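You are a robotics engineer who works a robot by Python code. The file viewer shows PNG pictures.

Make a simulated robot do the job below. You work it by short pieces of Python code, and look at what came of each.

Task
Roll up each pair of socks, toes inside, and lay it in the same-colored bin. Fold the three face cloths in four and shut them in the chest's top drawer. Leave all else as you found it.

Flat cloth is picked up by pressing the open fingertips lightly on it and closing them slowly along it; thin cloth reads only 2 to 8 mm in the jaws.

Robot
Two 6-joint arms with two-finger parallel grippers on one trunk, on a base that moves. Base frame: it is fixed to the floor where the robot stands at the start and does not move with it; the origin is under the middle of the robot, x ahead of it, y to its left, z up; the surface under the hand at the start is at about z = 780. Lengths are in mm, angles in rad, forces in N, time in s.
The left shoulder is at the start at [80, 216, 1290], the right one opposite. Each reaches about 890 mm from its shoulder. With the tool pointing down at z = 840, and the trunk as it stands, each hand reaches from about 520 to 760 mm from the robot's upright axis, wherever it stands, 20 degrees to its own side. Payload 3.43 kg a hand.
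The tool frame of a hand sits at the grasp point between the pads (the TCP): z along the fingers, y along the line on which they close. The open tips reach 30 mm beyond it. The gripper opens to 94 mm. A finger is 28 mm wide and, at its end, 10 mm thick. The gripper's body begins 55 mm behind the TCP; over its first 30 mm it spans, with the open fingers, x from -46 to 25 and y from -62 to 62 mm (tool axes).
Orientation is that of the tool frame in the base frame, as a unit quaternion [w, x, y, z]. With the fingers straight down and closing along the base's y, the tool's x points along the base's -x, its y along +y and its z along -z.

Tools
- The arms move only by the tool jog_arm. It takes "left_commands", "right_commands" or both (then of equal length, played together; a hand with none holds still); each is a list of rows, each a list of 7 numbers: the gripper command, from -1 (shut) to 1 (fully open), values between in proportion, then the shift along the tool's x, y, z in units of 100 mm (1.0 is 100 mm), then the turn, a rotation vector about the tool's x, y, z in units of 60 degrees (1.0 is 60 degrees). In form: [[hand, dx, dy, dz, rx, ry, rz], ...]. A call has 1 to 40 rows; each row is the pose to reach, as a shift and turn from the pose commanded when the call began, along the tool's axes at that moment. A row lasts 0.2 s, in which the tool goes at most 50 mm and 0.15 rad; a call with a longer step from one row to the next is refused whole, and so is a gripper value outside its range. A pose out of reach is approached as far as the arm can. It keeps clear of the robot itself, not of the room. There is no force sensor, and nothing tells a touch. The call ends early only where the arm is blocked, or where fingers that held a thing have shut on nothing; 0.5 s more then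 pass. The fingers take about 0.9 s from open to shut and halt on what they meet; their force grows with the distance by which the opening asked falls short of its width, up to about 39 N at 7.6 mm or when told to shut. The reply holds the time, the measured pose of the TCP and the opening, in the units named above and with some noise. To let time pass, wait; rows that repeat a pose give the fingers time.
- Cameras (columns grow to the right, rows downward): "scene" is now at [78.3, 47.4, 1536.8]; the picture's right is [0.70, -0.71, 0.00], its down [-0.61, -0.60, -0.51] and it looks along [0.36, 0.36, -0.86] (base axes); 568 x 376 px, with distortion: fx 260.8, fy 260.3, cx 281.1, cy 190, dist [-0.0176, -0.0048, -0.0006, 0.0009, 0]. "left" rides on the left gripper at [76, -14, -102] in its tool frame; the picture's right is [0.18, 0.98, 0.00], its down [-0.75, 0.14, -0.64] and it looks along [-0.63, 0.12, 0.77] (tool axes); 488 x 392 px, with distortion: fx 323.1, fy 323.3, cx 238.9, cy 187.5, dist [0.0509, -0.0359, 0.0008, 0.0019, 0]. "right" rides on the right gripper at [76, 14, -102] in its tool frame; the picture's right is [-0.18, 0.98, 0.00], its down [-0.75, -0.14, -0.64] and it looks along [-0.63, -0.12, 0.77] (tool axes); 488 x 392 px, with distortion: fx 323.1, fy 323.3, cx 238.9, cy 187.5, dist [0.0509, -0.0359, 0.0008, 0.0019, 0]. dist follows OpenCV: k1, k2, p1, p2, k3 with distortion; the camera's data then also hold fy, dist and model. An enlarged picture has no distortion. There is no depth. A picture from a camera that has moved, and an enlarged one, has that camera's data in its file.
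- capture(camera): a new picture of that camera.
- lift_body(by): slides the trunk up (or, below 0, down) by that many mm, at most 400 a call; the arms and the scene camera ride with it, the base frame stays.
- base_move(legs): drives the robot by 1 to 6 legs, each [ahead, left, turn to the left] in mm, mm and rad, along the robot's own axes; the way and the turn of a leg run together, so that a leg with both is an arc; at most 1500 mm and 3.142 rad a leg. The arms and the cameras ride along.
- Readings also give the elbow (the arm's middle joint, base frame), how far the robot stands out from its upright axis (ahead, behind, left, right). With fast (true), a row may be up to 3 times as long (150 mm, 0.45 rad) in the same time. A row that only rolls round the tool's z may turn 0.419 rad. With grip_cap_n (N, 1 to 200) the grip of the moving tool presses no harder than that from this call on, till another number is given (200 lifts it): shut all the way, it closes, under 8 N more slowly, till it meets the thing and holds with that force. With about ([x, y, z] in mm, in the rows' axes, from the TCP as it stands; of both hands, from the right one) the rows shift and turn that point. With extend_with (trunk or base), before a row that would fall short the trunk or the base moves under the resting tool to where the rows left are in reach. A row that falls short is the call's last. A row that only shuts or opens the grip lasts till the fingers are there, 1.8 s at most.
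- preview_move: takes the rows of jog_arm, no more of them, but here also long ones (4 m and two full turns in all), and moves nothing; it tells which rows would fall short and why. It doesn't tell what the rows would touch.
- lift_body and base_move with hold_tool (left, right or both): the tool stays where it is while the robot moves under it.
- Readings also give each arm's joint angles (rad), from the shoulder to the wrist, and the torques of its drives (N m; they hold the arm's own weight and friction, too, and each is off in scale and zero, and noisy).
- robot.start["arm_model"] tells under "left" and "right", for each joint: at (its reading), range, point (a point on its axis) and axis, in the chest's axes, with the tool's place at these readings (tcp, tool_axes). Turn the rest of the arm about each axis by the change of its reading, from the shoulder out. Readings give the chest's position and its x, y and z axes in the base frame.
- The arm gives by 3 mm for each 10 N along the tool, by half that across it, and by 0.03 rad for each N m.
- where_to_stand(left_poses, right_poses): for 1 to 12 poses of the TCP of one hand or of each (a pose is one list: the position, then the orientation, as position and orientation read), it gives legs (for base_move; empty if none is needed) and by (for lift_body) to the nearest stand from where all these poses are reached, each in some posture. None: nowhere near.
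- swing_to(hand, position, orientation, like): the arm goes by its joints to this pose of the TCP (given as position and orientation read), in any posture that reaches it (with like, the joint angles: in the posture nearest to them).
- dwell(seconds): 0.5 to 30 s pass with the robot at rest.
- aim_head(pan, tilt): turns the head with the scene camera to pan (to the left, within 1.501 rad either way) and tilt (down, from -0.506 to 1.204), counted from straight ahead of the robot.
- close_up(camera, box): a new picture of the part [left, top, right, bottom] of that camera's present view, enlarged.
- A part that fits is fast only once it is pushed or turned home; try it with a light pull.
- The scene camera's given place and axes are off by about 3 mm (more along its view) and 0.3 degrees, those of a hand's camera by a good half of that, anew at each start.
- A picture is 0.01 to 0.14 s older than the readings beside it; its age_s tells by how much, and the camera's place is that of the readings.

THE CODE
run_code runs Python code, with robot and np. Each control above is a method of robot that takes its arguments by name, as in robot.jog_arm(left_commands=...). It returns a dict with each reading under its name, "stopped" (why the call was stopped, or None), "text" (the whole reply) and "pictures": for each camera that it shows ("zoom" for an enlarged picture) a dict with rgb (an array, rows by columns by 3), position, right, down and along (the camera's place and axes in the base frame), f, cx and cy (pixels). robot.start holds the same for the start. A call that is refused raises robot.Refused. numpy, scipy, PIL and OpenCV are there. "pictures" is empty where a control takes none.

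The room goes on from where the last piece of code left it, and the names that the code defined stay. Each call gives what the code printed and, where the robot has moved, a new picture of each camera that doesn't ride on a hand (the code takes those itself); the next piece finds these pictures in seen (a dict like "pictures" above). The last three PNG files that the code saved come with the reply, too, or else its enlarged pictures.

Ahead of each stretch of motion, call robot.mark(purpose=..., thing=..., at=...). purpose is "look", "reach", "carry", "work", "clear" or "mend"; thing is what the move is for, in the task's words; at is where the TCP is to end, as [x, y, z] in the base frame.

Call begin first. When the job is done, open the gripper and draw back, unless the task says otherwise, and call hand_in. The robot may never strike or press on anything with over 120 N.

Request:
begin()

```text
The code runs in /workdir/runs/start0.
time: 0.0
left_position: [291.9, 402.7, 809.8]
left_orientation: [0.001, -0.001, 1.0, 0.001]
left_opening: 94.0
left_joint angles: [0.723, -0.171, 0.0, 2.138, 0.0, -1.963, -0.721]
left_joint torques: [-0.12, 5.03, 0.05, 7.25, -0.05, 0.04, 0.08]
left_elbow: [61.0, 199.0, 927.0]
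right_position: [388.4, 32.1, 827.5]
right_orientation: [0.0, 0.0, 1.0, 0.0]
right_opening: 94.0
right_joint angles: [-0.677, 0.148, 0.0, 1.841, 0.0, -1.99, 0.677]
right_joint torques: [0.06, 8.8, -0.28, 9.29, 0.0, -0.04, 0.03]
right_elbow: [150.0, -159.0, 937.0]
trunk travel left (down, up): [-622.0, 218.0]
robot x, y, heading: [0.8, 3.0, -0.0]
stands out: [440.0, 330.0, 460.0, 310.0]
chest position: [0.2, 0.1, 1290.3]
chest axes: [[1.0, 0.0, -0.0001], [0.0, 1.0, -0.0001], [0.0001, 0.0001, 1.0]]
head pan, tilt: [0.777, 1.035]
at 0 s; pictures: scene
```

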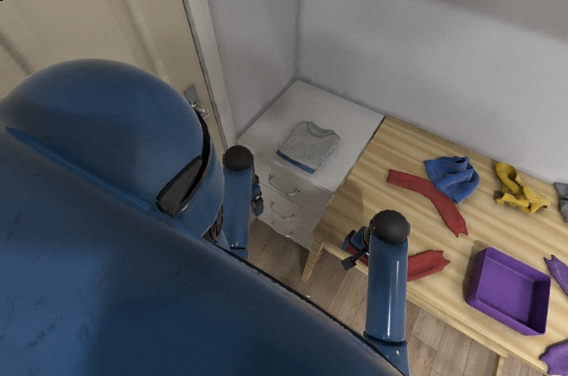

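```python
import json
s=robot.start
for k,v in s.items():
    if k not in('pictures',): print(k, v)
print({k:{a:b for a,b in v.items() if a!='rgb'} for k,v in s['pictures'].items()})
print([m for m in dir(robot) if not m.startswith('_')])
```

```text
stopped None
text time: 0.0
left_position: [291.9, 402.7, 809.8]
left_orientation: [0.001, -0.001, 1.0, 0.001]
left_opening: 94.0
left_joint angles: [0.723, -0.171, 0.0, 2.138, 0.0, -1.963, -0.721]
left_joint torques: [-0.12, 5.03, 0.05, 7.25, -0.05, 0.04, 0.08]
left_elbow: [61.0, 199.0, 927.0]
right_position: [388.4, 32.1, 827.5]
right_orientation: [0.0, 0.0, 1.0, 0.0]
right_opening: 94.0
right_joint angles: [-0.677, 0.148, 0.0, 1.841, 0.0, -1.99, 0.677]
right_joint torques: [0.06, 8.8, -0.28, 9.29, 0.0, -0.04, 0.03]
right_elbow: [150.0, -159.0, 937.0]
trunk travel left (down, up): [-622.0, 218.0]
robot x, y, heading: [0.8, 3.0, -0.0]
stands out: [440.0, 330.0, 460.0, 310.0]
chest position: [0.2, 0.1, 1290.3]
chest axes: [[1.0, 0.0, -0.0001], [0.0, 1.0, -0.0001], [0.0001, 0.0001, 1.0]]
head pan, tilt: [0.777, 1.035]
time 0.0
left_position [291.9, 402.7, 809.8]
left_orientation [0.001, -0.001, 1.0, 0.001]
left_opening 94.0
left_joint angles [0.723, -0.171, 0.0, 2.138, 0.0, -1.963, -0.721]
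left_joint torques [-0.12, 5.03, 0.05, 7.25, -0.05, 0.04, 0.08]
left_elbow [61.0, 199.0, 927.0]
right_position [388.4, 32.1, 827.5]
right_orientation [0.0, 0.0, 1.0, 0.0]
right_opening 94.0
right_joint angles [-0.677, 0.148, 0.0, 1.841, 0.0, -1.99, 0.677]
right_joint torques [0.06, 8.8, -0.28, 9.29, 0.0, -0.04, 0.03]
right_elbow [150.0, -159.0, 937.0]
trunk travel left (down, up) [-622.0, 218.0]
robot x, y, heading [0.8, 3.0, -0.0]
stands out [440.0, 330.0, 460.0, 310.0]
chest position [0.2, 0.1, 1290.3]
chest axes [[1.0, 0.0, -0.0001], [0.0, 1.0, -0.0001], [0.0001, 0.0001, 1.0]]
head pan, tilt [0.777, 1.035]
arm_model {'left': {'at': [0.72344, -0.17139, 0.0, 2.13716, 0.00017, -1.96315, -0.721], 'range': [[-1.8675, 1.8675], [-1.15192, 2.16421], [0.0, 0.0], [0.03491, 2.56563], [-2.86234, 2.86234], [-2.00713, 2.00713], [-3.00197, 3.00197]], 'point': [[79.8, 215.5, 102.1], [79.8, 215.5, 0.2], [65.9, 203.3, -106.9], [60.9, 198.8, -363.2], [141.9, 270.3, -358.2], [291.2, 402.2, -275.1], [291.4, 402.3, -345.1]], 'axis': [[-0.0001, -0.0001, 1.0], [0.6619, -0.7496, 0.0], [0.0, 0.0, 0.0], [0.6619, -0.7496, 0.0], [-0.6918, -0.6109, -0.385], [0.6619, -0.7496, 0.0002], [-0.0023, -0.0017, 1.0]], 'slides': [False, False, False, False, False, False, False], 'tcp': [291.7, 402.6, -480.1], 'tool_axes': [[-1.0, -0.0023, -0.0023], [-0.0023, 1.0, 0.0017], [0.0023, 0.0017, -1.0]]}, 'right': {'at': [-0.67684, 0.14835, 0.0, 1.84115, 0.0, -1.98933, 0.67666], 'range': [[-1.8675, 1.8675], [-1.15192, 2.16421], [0.0, 0.0], [0.03491, 2.56563], [-2.86234, 2.86234], [-2.00713, 2.00713], [-3.00197, 3.00197]], 'point': [[79.8, -215.7, 102.1], [79.8, -215.7, 0.2], [92.4, -205.6, -107.3], [150.2, -159.2, -352.8], [234.3, -91.6, -345.2], [388.1, 31.9, -257.4], [388.1, 31.9, -327.4]], 'axis': [[0.0001, 0.0001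, -1.0], [0.6263, -0.7796, 0.0], [0.0, 0.0, 0.0], [0.6263, -0.7796, 0.0], [0.7122, 0.5722, 0.4067], [0.6263, -0.7796, 0.0001], [0.0004, 0.0002, -1.0]], 'slides': [False, False, False, False, False, False, False], 'tcp': [388.2, 31.9, -462.4], 'tool_axes': [[-1.0, -0.0001, -0.0004], [-0.0001, 1.0, 0.0002], [0.0004, 0.0002, -1.0]]}}
{'scene': {'position': array([  78.3,   47.4, 1536.8]), 'right': array([ 0.7005, -0.7137,  0.    ]), 'down': array([-0.6136, -0.6022, -0.5108]), 'along': array([ 0.3645,  0.3578, -0.8597]), 'f': 260.8, 'cx': 281.1, 'cy': 190.0, 'fy': 260.3, 'dist': array([-0.0176, -0.0048, -0.0006,  0.0009,  0.    ]), 'model': 'radial', 'age_s': 0.016}, 'right': {'position': array([311.6,  45.8, 930.8]), 'right': array([1.834e-01, 9.830e-01, 7.000e-04]), 'down': array([ 0.7537, -0.1411,  0.642 ]), 'along': array([ 0.6311, -0.1173, -0.7667]), 'f': 323.1, 'cx': 238.9, 'cy': 187.5, 'fy': 323.3, 'dist': array([ 0.0509, -0.0359,  0.0008,  0.0019,  0.    ]), 'model': 'radial', 'age_s': 0.039}, 'left': {'position': array([215.5, 387.1, 912.2]), 'right': array([-0.1868,  0.9824,  0.0018]), 'down': array([0.7521, 0.1418, 0.6436]), 'along': array([ 0.6321,  0.1216, -0.7654]), 'f': 323.1, 'cx': 238.9, 'cy': 187.5, 'fy': 323.3, 'dist': array([ 0.0509, -0.0359,  0.0008,  0.0019,  0.    ]), 'model': 'radial', 'age_s': 0.045}}
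['Refused', 'start']
at 0 s; pictures: none, as the robot has not moved
```

```python
from PIL import Image
import cv2
def save(p,name,scale=1):
    im=Image.fromarray(p['rgb'] if isinstance(p,dict) else p)
    if scale!=1: im=im.resize((int(im.width*scale),int(im.height*scale)),Image.LANCZOS)
    im.save(name)
P0=robot.start['pictures']['scene']
robot.mark(purpose='look',thing='table with socks, cloths and bins',at=[388,32,827])
r=robot.aim_head(pan=-0.35,tilt=0.95)
print(r['text'])
PA=robot.capture(camera='scene')['pictures']['scene']
save(PA,'a.png',2)
```

```text
time: 1.8
left_position: [291.9, 402.7, 809.8]
left_orientation: [0.001, -0.001, 1.0, 0.001]
left_opening: 94.0
left_joint angles: [0.723, -0.171, 0.0, 2.138, 0.0, -1.963, -0.721]
left_joint torques: [-0.16, 5.11, -0.07, 7.24, -0.06, 0.03, 0.07]
left_elbow: [61.0, 199.0, 927.0]
right_position: [388.4, 32.1, 827.5]
right_orientation: [0.0, 0.0, 1.0, 0.0]
right_opening: 94.0
right_joint angles: [-0.677, 0.148, 0.0, 1.841, 0.0, -1.99, 0.677]
right_joint torques: [0.06, 8.71, -0.02, 9.43, -0.01, -0.03, 0.0]
right_elbow: [150.0, -159.0, 937.0]
trunk travel left (down, up): [-622.0, 218.0]
robot x, y, heading: [0.8, 3.0, -0.0]
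stands out: [440.0, 330.0, 460.0, 310.0]
chest position: [0.2, 0.1, 1290.3]
chest axes: [[1.0, 0.0, -0.0001], [0.0, 1.0, -0.0001], [0.0001, 0.0001, 1.0]]
head pan, tilt: [-0.353, 0.948]
at 2 s; pictures: scene, a.png
```

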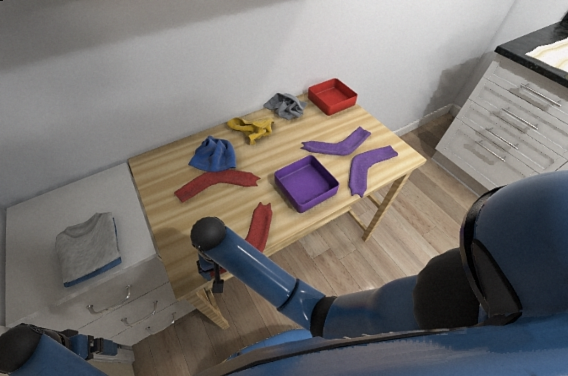

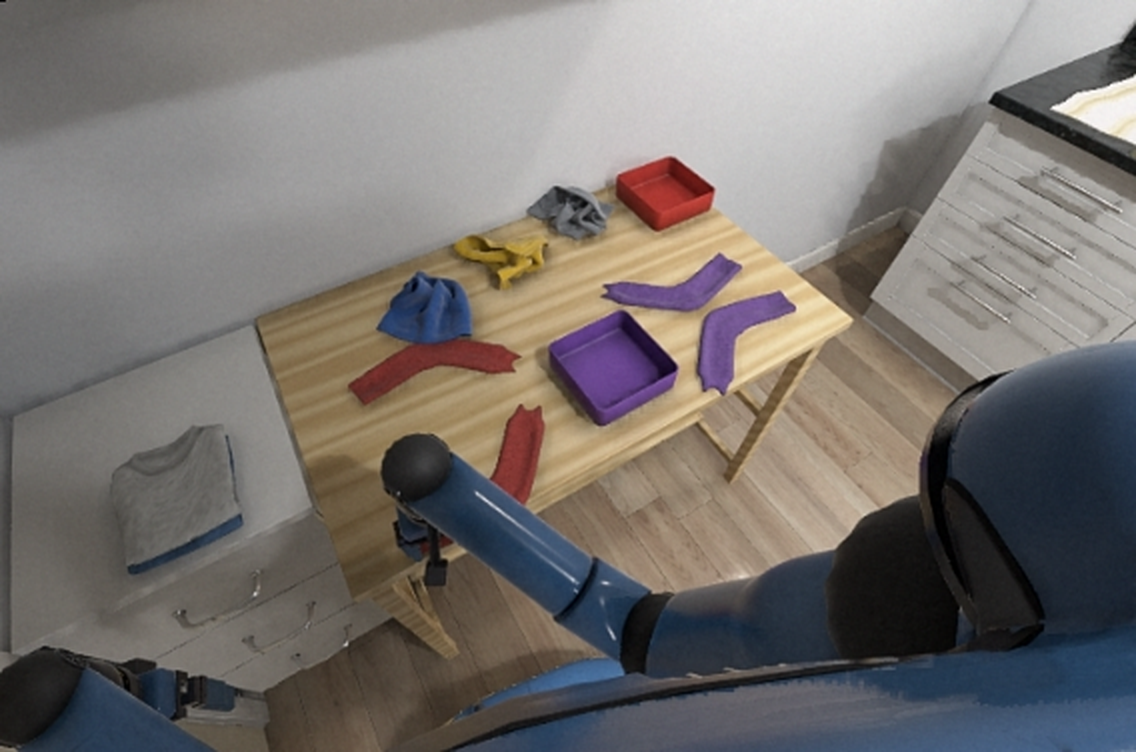

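```python
def proj(p,X):
    X=np.atleast_2d(np.asarray(X,float))-p['position']
    x=X@p['right'];y=X@p['down'];z=X@p['along']
    x=x/z;y=y/z
    d=p.get('dist',None)
    if d is not None and len(d):
        k1,k2,p1,p2,k3=d
        r2=x*x+y*y;f=1+k1*r2+k2*r2**2+k3*r2**3
        x,y=x*f+2*p1*x*y+p2*(r2+2*x*x),y*f+p1*(r2+2*y*y)+2*p2*x*y
    u=p['f']*x+p['cx'];v=p.get('fy',p['f'])*y+p['cy']
    u=np.where(z>1,u,-1e4)
    return np.stack([u,v],-1)
def ray(p,u,v):
    d=p.get('dist',None)
    K=np.array([[p['f'],0,p['cx']],[0,p.get('fy',p['f']),p['cy']],[0,0,1]])
    if d is not None and len(d):
        xy=cv2.undistortPoints(np.array([[[u,v]]],float),K,np.array(d,float))[0,0]
    else: xy=np.array([(u-p['cx'])/p['f'],(v-p['cy'])/p.get('fy',p['f'])])
    r=p['right']*xy[0]+p['down']*xy[1]+p['along']
    return r/np.linalg.norm(r)
def hit(p,u,v,z=780):
    r=ray(p,u,v);t=(z-p['position'][2])/r[2]
    return p['position']+t*r
def tri(obs):
    A=np.zeros((3,3));b=np.zeros(3)
    for p,u,v in obs:
        r=ray(p,u,v);M=np.eye(3)-np.outer(r,r);A+=M;b+=M@p['position']
    X=np.linalg.solve(A,b)
    return X,[float(np.linalg.norm(np.cross(X-p['position'],ray(p,u,v)))) for p,u,v in obs]
def ortho(ps,x0,x1,y0,y1,z=780,s=1.0,grid=50,name=None):
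    # image: up = +x, left = +y
    if isinstance(ps,dict): ps=[ps]
    H=int((x1-x0)*s);W=int((y1-y0)*s)
    xs=x1-(np.arange(H)+.5)/s; ys=y1-(np.arange(W)+.5)/s
    XX,YY=np.meshgrid(xs,ys,indexing='ij')
    pts=np.stack([XX.ravel(),YY.ravel(),np.full(XX.size,z)],-1)
    out=np.zeros((H,W,3),np.uint8)
    for p in ps:
        uv=proj(p,pts).reshape(H,W,2).astype(np.float32)
        h,w=p['rgb'].shape[:2]
        m=(uv[...,0]>=0)&(uv[...,0]<=w-1)&(uv[...,1]>=0)&(uv[...,1]<=h-1)
        im=cv2.remap(np.ascontiguousarray(p['rgb']),uv[...,0],uv[...,1],cv2.INTER_CUBIC)
        out[m]=im[m]
    raw=out.copy()
    if grid:
        ov=out.copy()
        for x in np.arange(np.ceil(x0/grid)*grid,x1,grid):
            r=int((x1-x)*s);cv2.line(ov,(0,r),(W,r),(0,255,255),1)
        for y in np.arange(np.ceil(y0/grid)*grid,y1,grid):
            c=int((y1-y)*s);cv2.line(ov,(c,0),(c,H),(0,255,255),1)
        out=cv2.addWeighted(out,.75,ov,.25,0)
        for x in np.arange(np.ceil(x0/grid)*grid,x1,grid):
            r=int((x1-x)*s);cv2.putText(out,str(int(x)),(2,r-2),0,.4,(255,255,255),1,cv2.LINE_AA)
        for y in np.arange(np.ceil(y0/grid)*grid,y1,grid):
            c=int((y1-y)*s);cv2.putText(out,str(int(y)),(c+2,12),0,.4,(255,255,255),1,cv2.LINE_AA)
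    if name: save(out,name)
    return raw
def zoom(box,cam='scene'):
    return robot.close_up(camera=cam,box=[float(b) for b in box])['pictures']['zoom']
Z1=zoom([160,100,300,260]);print({a:(b if a!='rgb' else b.shape) for a,b in Z1.items()})
Z2=zoom([270,70,430,220])
save(Z1,'z1.png');save(Z2,'z2.png')
ortho([PA,Z1,Z2],250,1100,-950,400,s=1,grid=100,name='o.png');
```

```text
{'position': array([  98.5,  -25. , 1542.9]), 'right': array([-3.450e-01, -9.386e-01,  1.000e-04]), 'down': array([-0.7627,  0.2803, -0.5829]), 'along': array([ 0.5471, -0.2012, -0.8125]), 'f': 608.4, 'cx': 404.2, 'cy': 211.6, 'age_s': 0.033, 'rgb': (377, 568, 3)}
at 2 s; pictures: z1.png, z2.png, o.png
```

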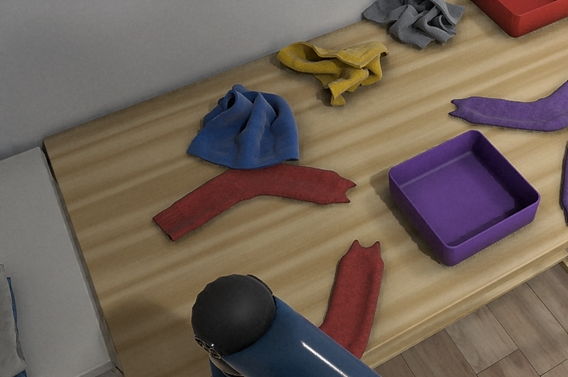

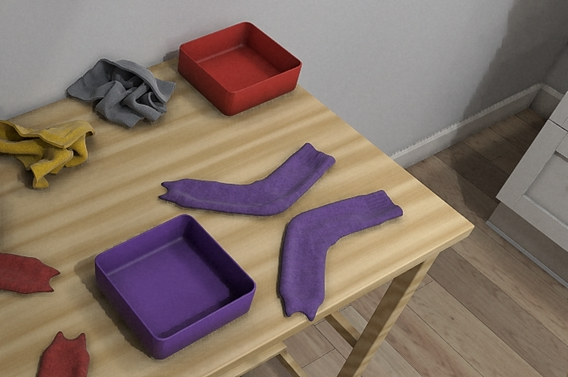

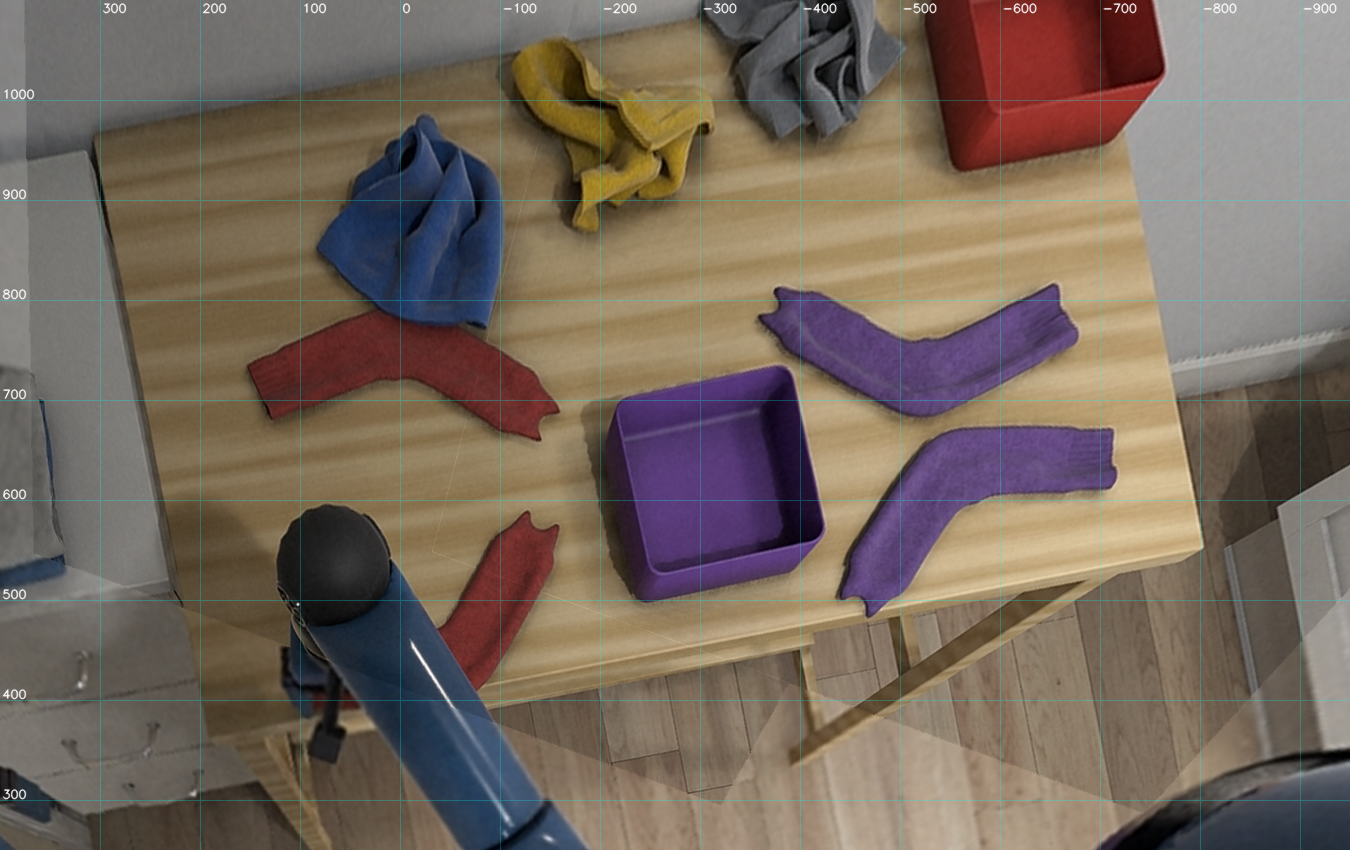

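```python
def cap(c): return robot.capture(camera=c)['pictures'][c]
PR=cap('right');PL=cap('left')
Z3=zoom([0,190,190,350])
save(PR,'r.png',2);save(PL,'l.png',2);save(Z3,'z3.png',2)
```

```text
at 2 s; pictures: r.png, l.png, z3.png
```

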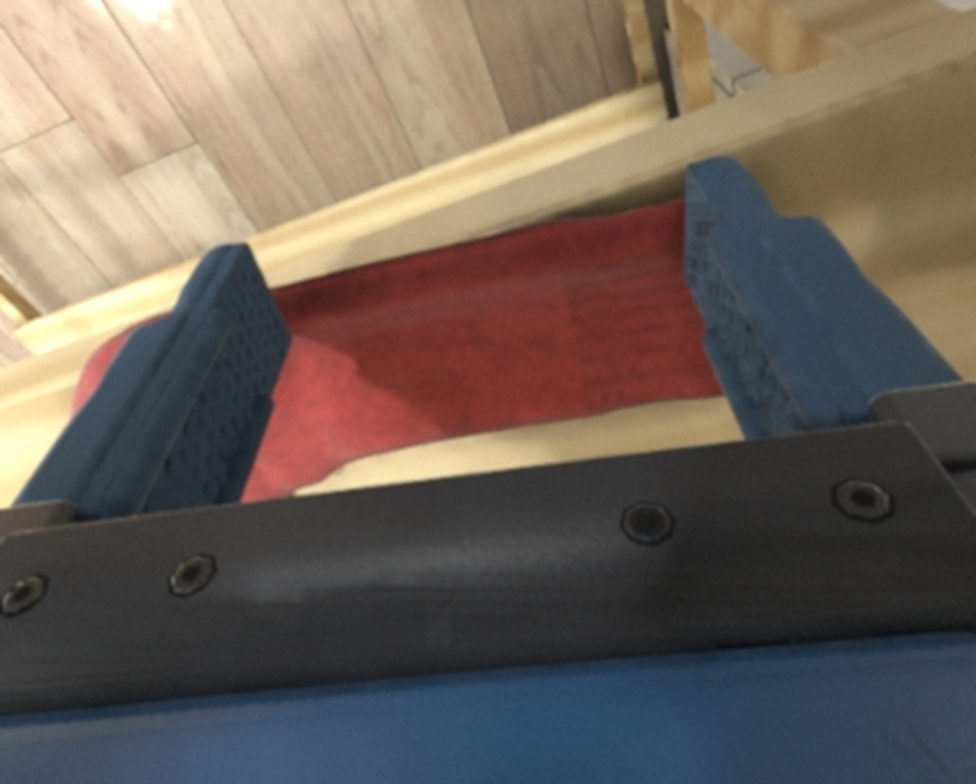

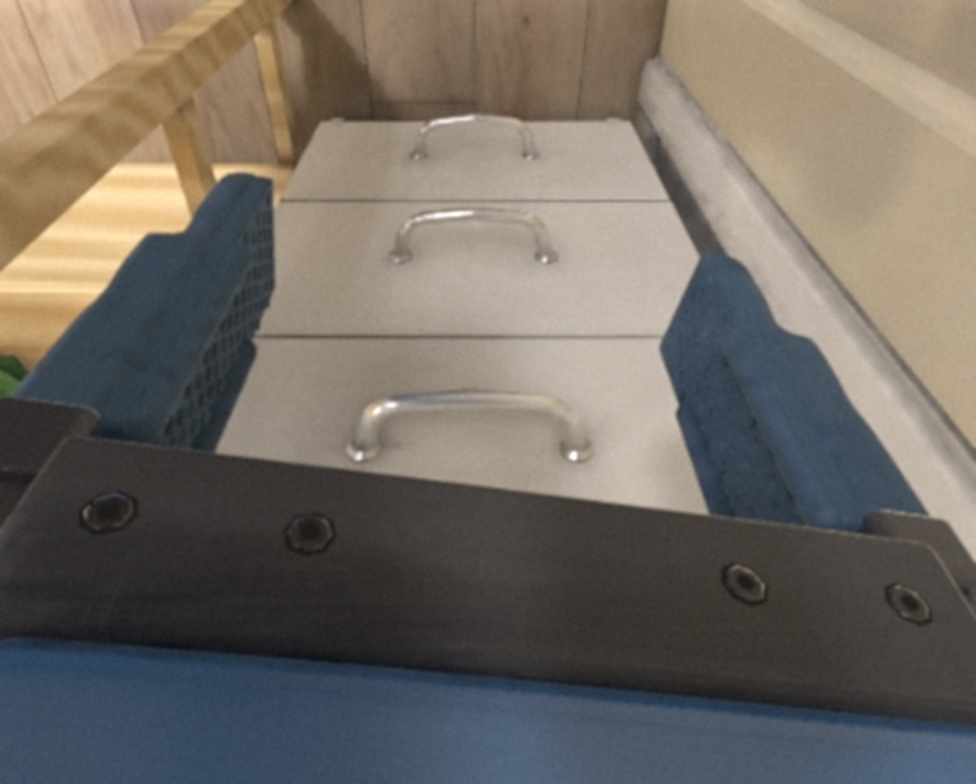

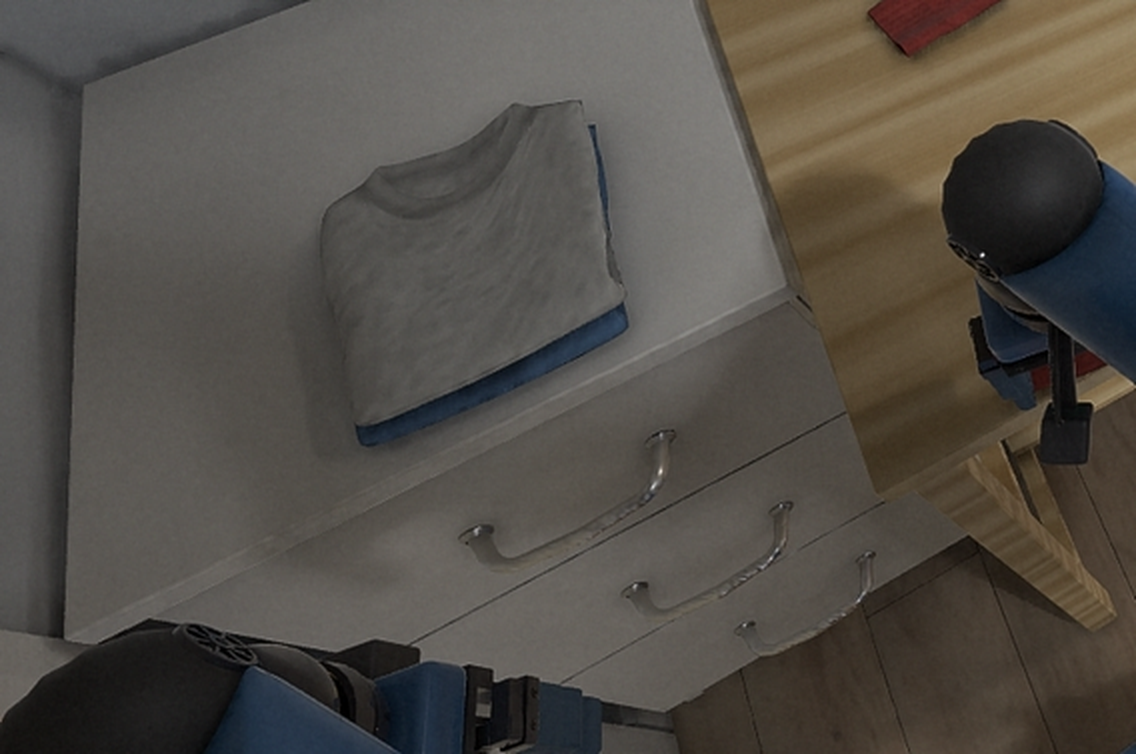

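```python
def mosaic(ps,name,cols=2,scale=1):
    ims=[p['rgb'] if isinstance(p,dict) else p for p in ps]
    h=max(i.shape[0] for i in ims);w=max(i.shape[1] for i in ims)
    rows=(len(ims)+cols-1)//cols
    out=np.zeros((h*rows,w*cols,3),np.uint8)
    for k,i in enumerate(ims):
        out[(k//cols)*h:(k//cols)*h+i.shape[0],(k%cols)*w:(k%cols)*w+i.shape[1]]=i
    save(out,name,scale)
Za=zoom([170,155,265,215]);Zb=zoom([180,125,245,178]);Zc=zoom([220,105,285,150]);Zd=zoom([255,85,320,128])
Ze=zoom([295,118,380,165]);Zf=zoom([335,140,410,200]);Zg=zoom([225,195,300,260]);Zh=zoom([268,150,345,218])
mosaic([Za,Zb,Zc,Zd],'m1.png',2,1.3);mosaic([Ze,Zf,Zg,Zh],'m2.png',2,1.3)
```

```text
at 2 s; pictures: m1.png, m2.png
```

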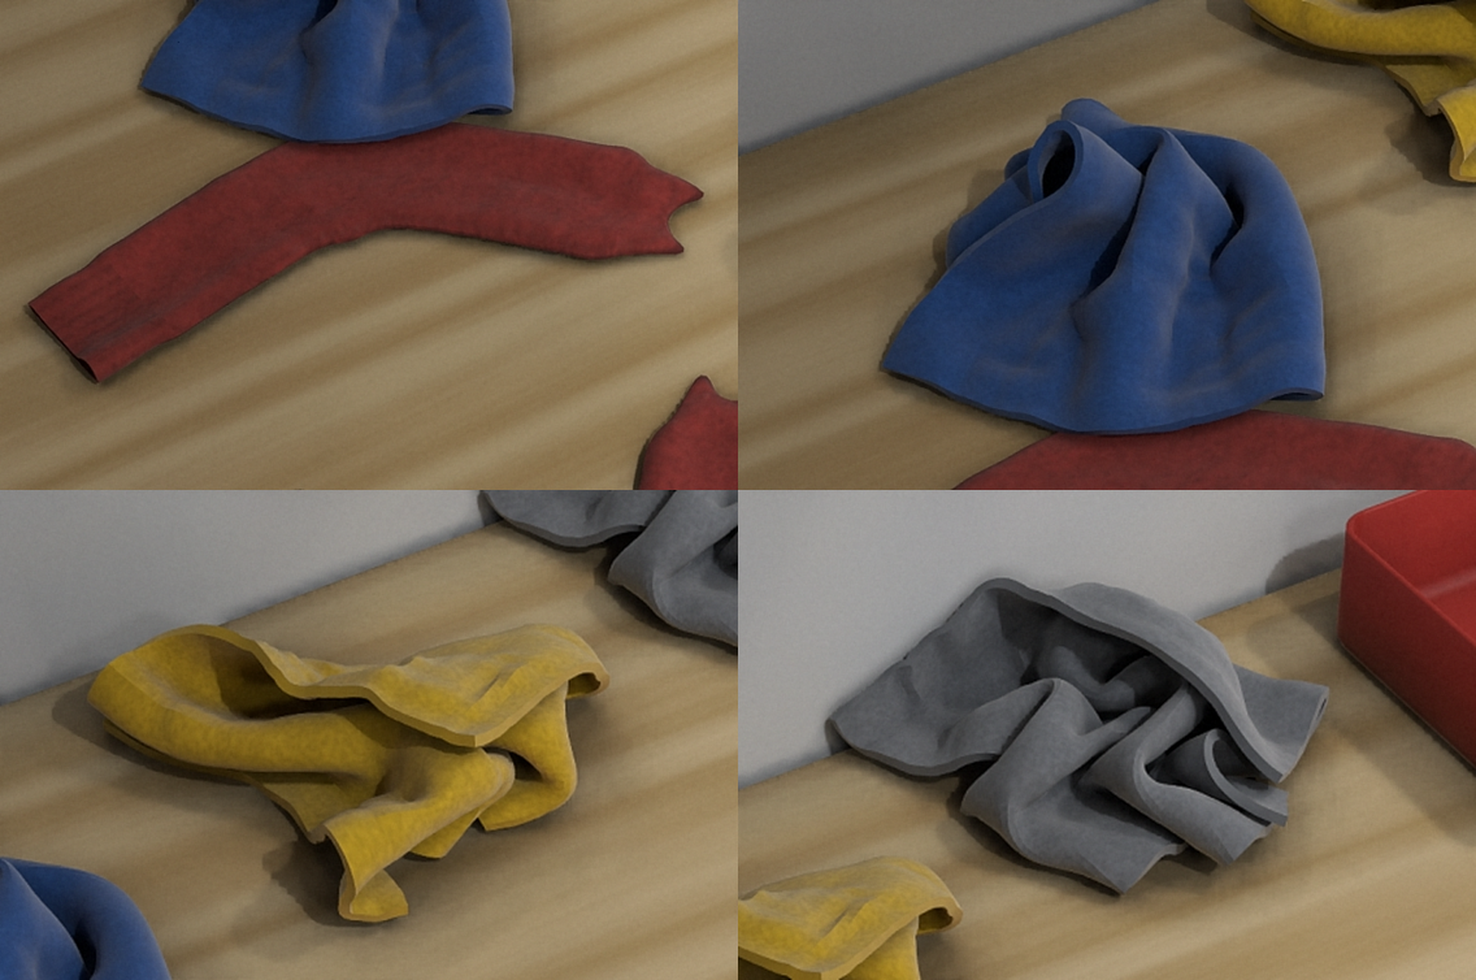

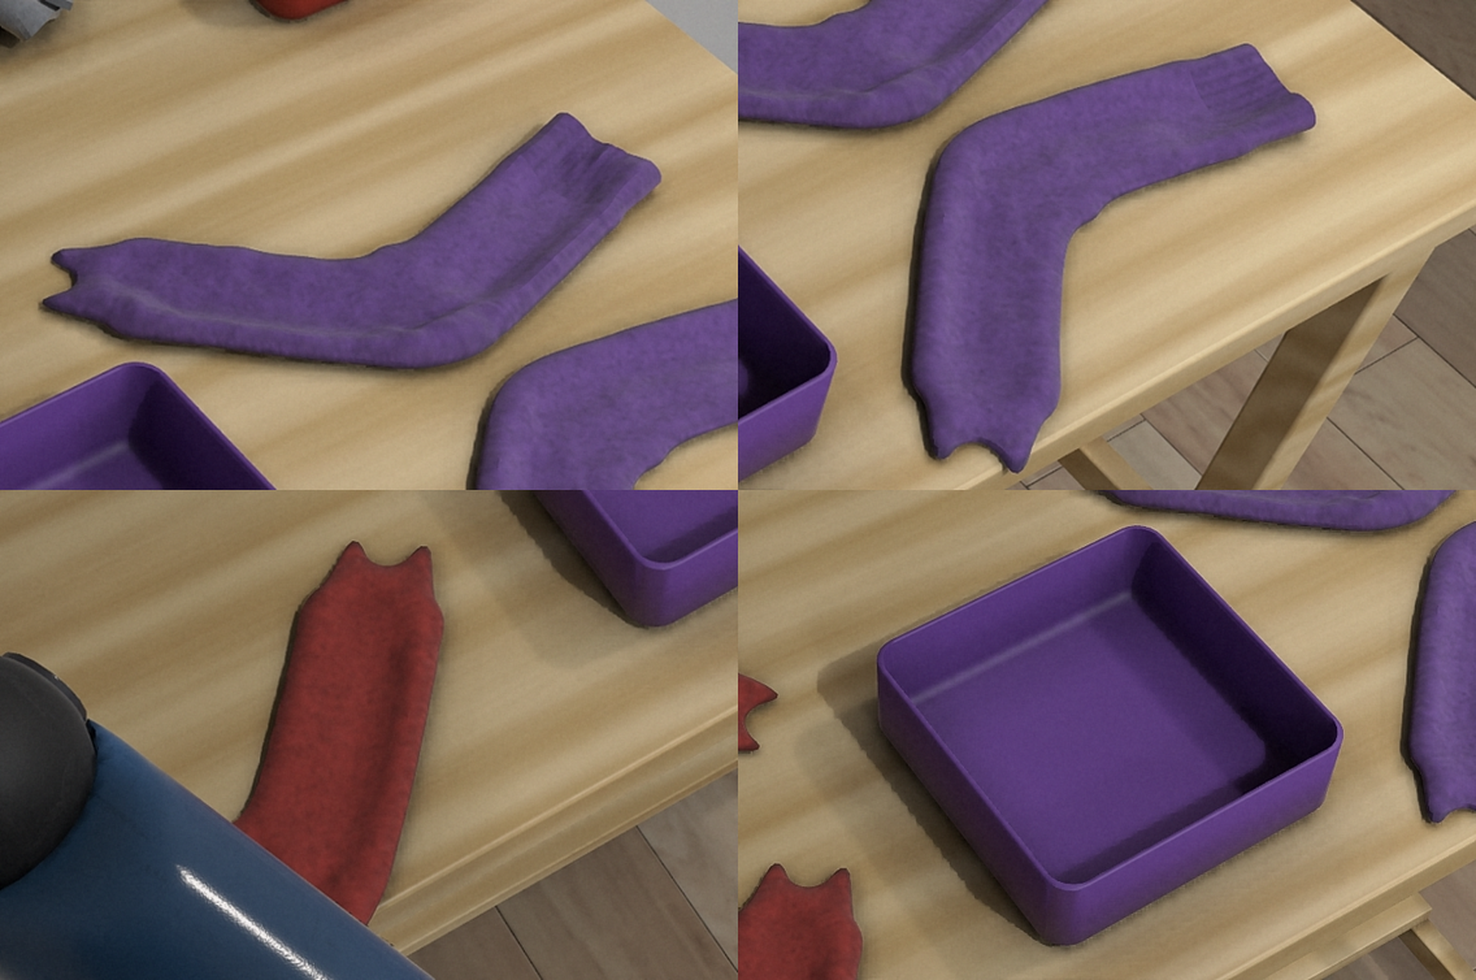

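```python
from scipy.spatial.transform import Rotation as Rot, Slerp
np.set_printoptions(precision=1,suppress=True,linewidth=150)
# handle feet: left cam (2x image coordinates) and scene zoom (2x)
for a,b in [((362,450),(660,437)),((576,452),(476,535)),((400,257),(781,507)),((546,257),(635,591)),((418,155),(866,555))]:
    print(tri([(PL,a[0]/2-.25,a[1]/2-.25),(Z3,b[0]/2-.25,b[1]/2-.25)]))
print('table corners',hit(PA,257/2,319/2),hit(PA,852/2,322/2),hit(Z3,881/2,495/2),hit(Z2,474,227),hit(Z1,43,141))
ortho([PA],-300,1200,-1900,900,z=0,s=.45,grid=200,name='floor.png')
ortho([P0],-300,1300,-700,1400,z=0,s=.5,grid=200,name='floor0.png')
ortho([PA,PR],300,600,-150,250,z=780,s=2.5,grid=50,name='o.png');
```

```text
(array([501.7, 372.7, 649.5]), [0.503785655255304, 0.5037856552551008])
(array([473.2, 493.6, 655.7]), [0.08445737696979917, 0.08445737696994922])
(array([503.1, 374.1, 420.5]), [0.1598714146798041, 0.159871414679812])
(array([473.1, 494.3, 431.3]), [1.2036511442915347, 1.2036511442914906])
(array([504.2, 374. , 192.1]), [0.2636780280332923, 0.26367802803336])
table corners [960.6 302.8 780. ] [ 547.5 -797.2  780. ] [358.9 187.5 780. ] [ 549.9 -801.4  780. ] [959.2 306.3 780. ]
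at 2 s; pictures: floor.png, floor0.png, o.png
```

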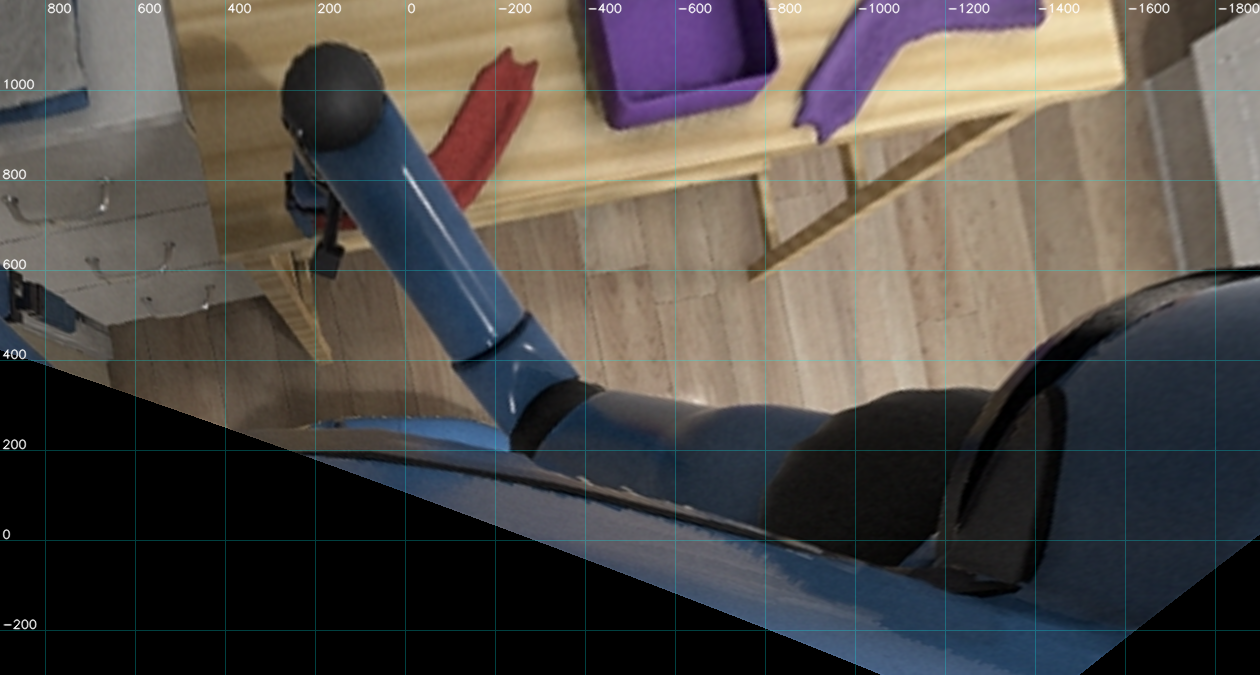

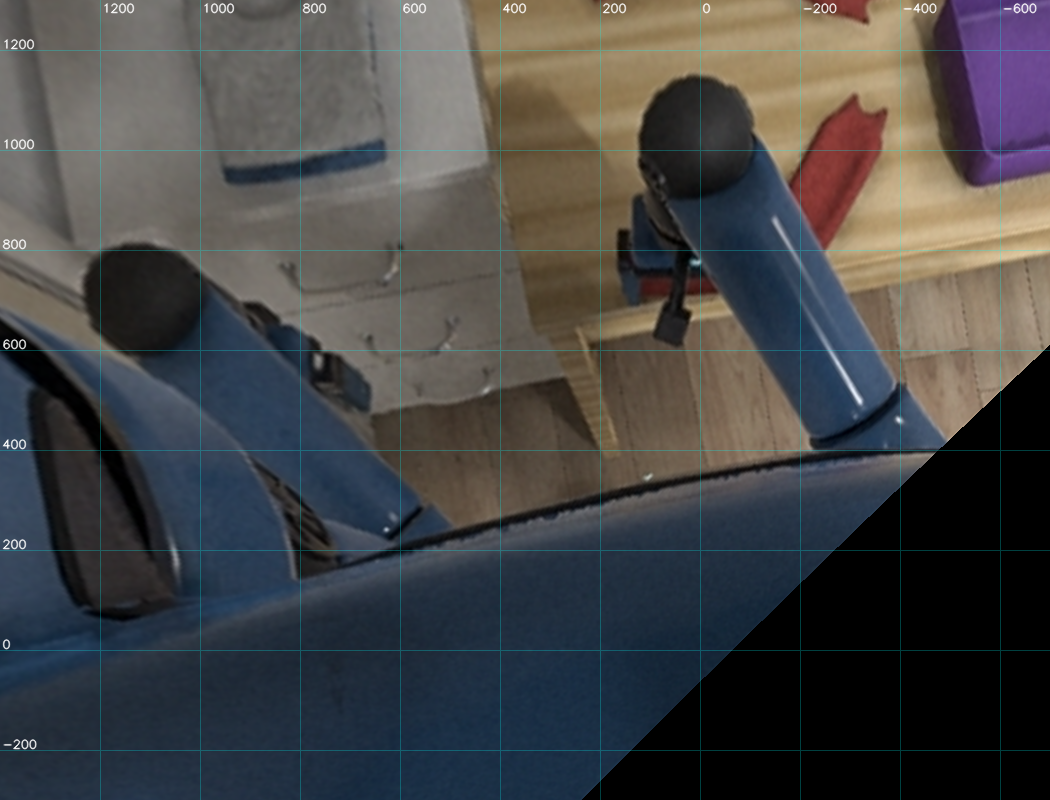

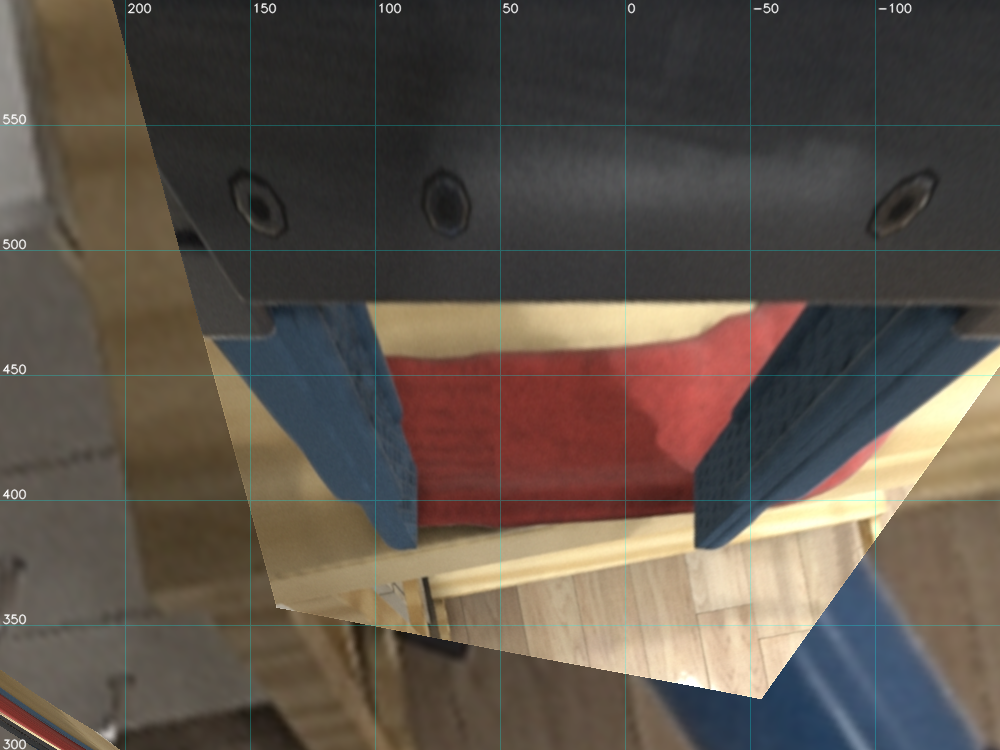

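```python
AM=robot.start['arm_model']
ST={'r':robot.start}
def qR(q): return Rot.from_quat([q[1],q[2],q[3],q[0]]).as_matrix()
def Rq(R):
    x,y,z,w=Rot.from_matrix(R).as_quat();return [float(w),float(x),float(y),float(z)]
def rv(v): return Rot.from_rotvec(v).as_matrix()
def fk_c(h,q,full=False):
    m=AM[h];R=np.eye(3);t=np.zeros(3);pts=[];axs=[]
    for i in range(7):
        a=np.array(m['axis'][i]);p=np.array(m['point'][i])
        pts.append(R@p+t)
        if i==2: axs.append(np.zeros(3));continue
        a=a/np.linalg.norm(a);axs.append(R@a)
        Ri=rv(a*(q[i]-m['at'][i]))
        t=R@(p-Ri@p)+t;R=R@Ri
    T=Rot.from_matrix(np.array(m['tool_axes']).T).as_matrix()
    P=R@np.array(m['tcp'])+t
    return (P,R@T,np.array(pts),np.array(axs)) if full else (P,R@T)
def chest(r=None):
    r=r or ST['r'];return np.array(r['chest position'],float),Rot.from_matrix(np.array(r['chest axes']).T).as_matrix()
def mkchest(x,y,hd,z): return np.array([x,y,z],float),rv([0,0,hd])
def fk(h,q,ch=None,full=False):
    c,C=ch or chest();o=fk_c(h,q,full)
    if full: return C@o[0]+c,C@o[1],o[2]@C.T+c,o[3]@C.T
    return C@o[0]+c,C@o[1]
def ik(h,P,R,q0,ch=None,it=60,lim=True):
    q=np.array(q0,float);rg=np.array(AM[h]['range'])
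    for k in range(it):
        p,Rr,pts,axs=fk(h,q,ch,True)
        e=np.r_[(P-p)/300,Rot.from_matrix(R@Rr.T).as_rotvec()]
        if np.linalg.norm(e)<1e-4:break
        J=np.r_[np.cross(axs,p-pts).T/300,axs.T]
        dq=J.T@np.linalg.solve(J@J.T+1e-4*np.eye(6),e)
        n=np.abs(dq).max()
        if n>.3:dq*=.3/n
        q=q+dq
        if lim:q=np.clip(q,rg[:,0],rg[:,1])
    return q,np.linalg.norm(e[:3])*300,np.linalg.norm(e[3:])
def pose(h,r=None):
    r=r or ST['r'];return np.array(r[h+'_position'],float),qR(r[h+'_orientation'])
def joints(h): return np.array(ST['r'][h+'_joint angles'])
for h in('left','right'):print(fk(h,joints(h))[0],pose(h)[0])
# finger outline on tool plane x=14
P,R=pose('right')
def ontool(p,u,v,P,R,xx=14):
    o=R.T@(p['position']-P);d=R.T@ray(p,u,v);return o+d*(xx-o[0])/d[0]
for uv in [(690,163),(735,160),(778,216),(818,218),(868,280),(957,380),(808,428),(245,245),(212,248),(175,312),(135,328),(20,500),(135,512),(222,310)]:
    print(uv,ontool(PR,uv[0]/2,uv[1]/2,P,R))
Zg1=zoom([10,315,140,376]);Zg2=zoom([180,215,250,305])
mosaic([Zg1,Zg2],'m1.png',2,1.3)
```

```text
[292.1 402.8 810.5] [291.9 402.7 809.8]
[388.1  31.8 827.7] [388.4  32.1 827.5]
(690, 163) [14.  48.6 34. ]
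(735, 160) [14.  57.2 31.5]
(778, 216) [14.  57.1  5.6]
(818, 218) [14.  62.7  2.6]
(868, 280) [ 14.   62.2 -17.7]
(957, 380) [ 14.   62.3 -41.2]
(808, 428) [ 14.   43.1 -46.1]
(245, 245) [ 14.  -53.2  32.3]
(212, 248) [ 14.  -61.8  33.7]
(175, 312) [ 14.  -60.8   6.9]
(135, 328) [ 14.  -67.9   3.1]
(20, 500) [ 14.  -67.1 -40.6]
(135, 512) [ 14.  -46.4 -45.9]
(222, 310) [ 14.  -50.    4.7]
at 2 s; pictures: m1.png
```

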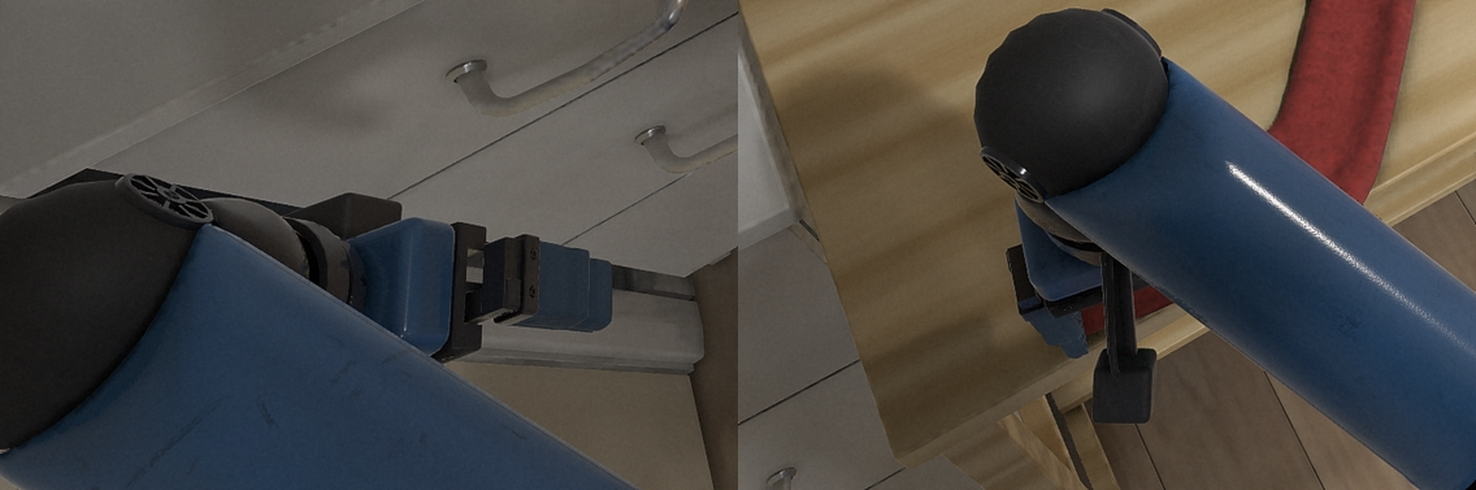

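```python
from scipy.interpolate import PchipInterpolator
D=np.radians
TH=D(11.0);TO=np.array([359,187.5,0.]);TR=rv([0,0,TH])
def W(u,v,z): return TO+TR@np.array([u,v,z],float)
def Wv(p): return TO+TR@np.asarray(p,float)
def T(P): return TR.T@(np.asarray(P,float)-TO)
def tcam(p):
    q=dict(p);q['position']=T(p['position'])
    for k in('right','down','along'):q[k]=TR.T@p[k]
    return q
def top(ps,u0,u1,v0,v1,z=783,s=2.5,grid=50,name='o.png'):
    if isinstance(ps,dict):ps=[ps]
    return ortho([tcam(p) for p in ps],u0,u1,v0,v1,z,s,grid,name)
def ht(p,u,v,z=783): return T(hit(p,u,v,z))
def az(a): return np.array([np.cos(D(a)),np.sin(D(a)),0.])
UP=np.array([0,0,1.])
def Rdown(a):  # table frame; a = azimuth of tool x (camera side)
    x=az(a);z=-UP;return np.stack([x,np.cross(z,x),z],1)
def lean(R,a,deg): # tips swing toward azimuth a by deg
    return rv(np.cross(-UP,az(a))*D(deg))@R
CMD={};GR={'left':94.,'right':94.}
def sync(hs=('left','right')):
    for h in hs:
        P,R=pose(h);CMD[h]=(T(P),TR.T@R)
sync()
def tp(h):
    P,R=pose(h);return T(P),TR.T@R
def upd(r):
    ST['r']={**ST['r'],**{k:v for k,v in r.items() if k!='pictures'}};return r
def show():
    r=ST['r']
    print('t',r['time'],'stopped',r['stopped'],'chest',T(r['chest position']),'hd',round(np.degrees(r['robot x, y, heading'][2]-TH),1))
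    for h in('left','right'):
        P,R=tp(h);e=np.degrees(Rot.from_matrix(R@CMD[h][1].T).as_rotvec())
        print(' ',h,P,'err',P-CMD[h][0],e,'open',r[h+'_opening'],'q',np.degrees(joints(h)).round(),'tau',r[h+'_joint torques'])
def plan(keys,v=45,w=.135,ease=True,start=None):
    # keys: list of dicts {hand:(P,R,g), 'n':min rows}; None keeps
    hs=[h for h in('left','right') if any(h in k for k in keys)]
    K={h:[(start or {}).get(h,(CMD[h][0],CMD[h][1],GR[h]))] for h in hs};dur=[]
    for k in keys:
        n=k.get('n',1)
        for h in hs:
            a=K[h][-1];b=k.get(h,a);b=tuple(a[i] if b[i] is None else b[i] for i in range(3))
            b=(np.array(b[0],float),b[1],b[2]);K[h].append(b)
            n=max(n,np.linalg.norm(b[0]-a[0])/k.get('v',v),Rot.from_matrix(b[1]@a[1].T).magnitude()/k.get('w',w))
        dur.append(n)
    t=np.r_[0,np.cumsum(dur)];Tt=t[-1];N=int(np.ceil(Tt-1e-6))+(1 if ease and Tt>2 else 0)
    while True:
        x=np.arange(N+1.)
        if ease and N>3:
            sp=np.ones(N);sp[0]=sp[-1]=.5;s=np.r_[0,np.cumsum(sp)]/sp.sum()*Tt
        else: s=x/N*Tt
        s=np.clip(s,0,Tt);out={};ok=True
        for h in hs:
            Ps=np.array([k[0] for k in K[h]])
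            Pp=PchipInterpolator(t,Ps)(s)
            Rs=Slerp(t,Rot.from_matrix(np.array([k[1] for k in K[h]])))(s)
            g=np.interp(s,t,[k[2] for k in K[h]])
            if np.linalg.norm(np.diff(Pp,axis=0),axis=1).max()>max(49,v*1.09) or (Rs[1:]*Rs[:-1].inv()).magnitude().max()>max(.148,w*1.09): ok=False
            out[h]=[(Pp[i],Rs[i].as_matrix(),g[i]) for i in range(1,N+1)]
        if ok:return out
        N+=1
def rows(h,tr,base=None):
    P0,R0=base or CMD[h];o=[];last=np.zeros(3)
    for P,R,g in tr:
        r=Rot.from_matrix(R0.T@R).as_rotvec();n=np.linalg.norm(r)
        if n>1e-6:
            c=[r*(1+2*np.pi*k/n) for k in(-2,-1,0,1)];r=min(c,key=lambda a:np.linalg.norm(a-last))
        last=r
        o.append([float(np.clip(g/47-1,-1,1))]+[float(a) for a in R0.T@(P-P0)/100]+[float(a) for a in r/D(60)])
    return o
def sim(tr,ch=None,q0=None,every=0):
    res={}
    for h in tr:
        q=np.array(q0[h]) if q0 and h in q0 else joints(h);worst=0;qs=[];ez=1e9
        for i,(P,R,g) in enumerate(tr[h]):
            q,e,er=ik(h,Wv(P),TR@R,q,ch);worst=max(worst,e+er*300);qs.append(q)
            pts=fk(h,q,ch,True)[2];ez=min(ez,pts[3][2])
            if every and i%every==0:print(h,i,P,np.degrees(q).round(),round(e,1),'elbow',T(pts[3]))
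        qs=np.degrees(qs)
        print(h,len(qs),'rows; worst',round(worst,1),'min',qs.min(0).round(),'max',qs.max(0).round(),'end',qs[-1].round(),'elbow zmin',round(ez))
        res[h]=q
    return res
def pv(tr,**kw):
    r=robot.preview_move(**{h+'_commands':rows(h,tr[h][:40]) for h in tr},**kw);print(r['text']);return r
def run(tr,quiet=False,**kw):
    n=len(next(iter(tr.values())));k=int(np.ceil(n/40));sz=int(np.ceil(n/k))
    for i in range(0,n,sz):
        r=upd(robot.jog_arm(**{h+'_commands':rows(h,tr[h][i:i+sz]) for h in tr},**kw))
        for h in tr:
            P,R,g=tr[h][min(n,i+sz)-1];CMD[h]=(P,R);GR[h]=g
        extra=[l for l in r['text'].split('\n') if l.split(':')[0] not in r]
        if extra:print('NOTE',extra)
        if r['stopped']:
            print('STOPPED',r['text']);show();sync(list(tr));return r
    if not quiet:show()
    return r
def mark(p,t,at): robot.mark(purpose=p,thing=t,at=[float(a) for a in Wv(at)])
def leg(u,v,hd=0):
    x,y,h=ST['r']['robot x, y, heading'];c,C=chest();h=np.arctan2(C[1,0],C[0,0])
    d=(C.T@(W(u,v,0)-np.array([c[0],c[1],0])))[:2];th=D(hd)+TH-h
    M=np.eye(2) if abs(th)<1e-4 else np.array([[np.sin(th),-(1-np.cos(th))],[1-np.cos(th),np.sin(th)]])/th
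    a=np.linalg.solve(M,d);return [float(a[0]),float(a[1]),float(th)]
top([PA,Z1,Za,Zg],-30,480,-480,20,s=2.2);
```

```text
at 2 s; pictures: o.png
```

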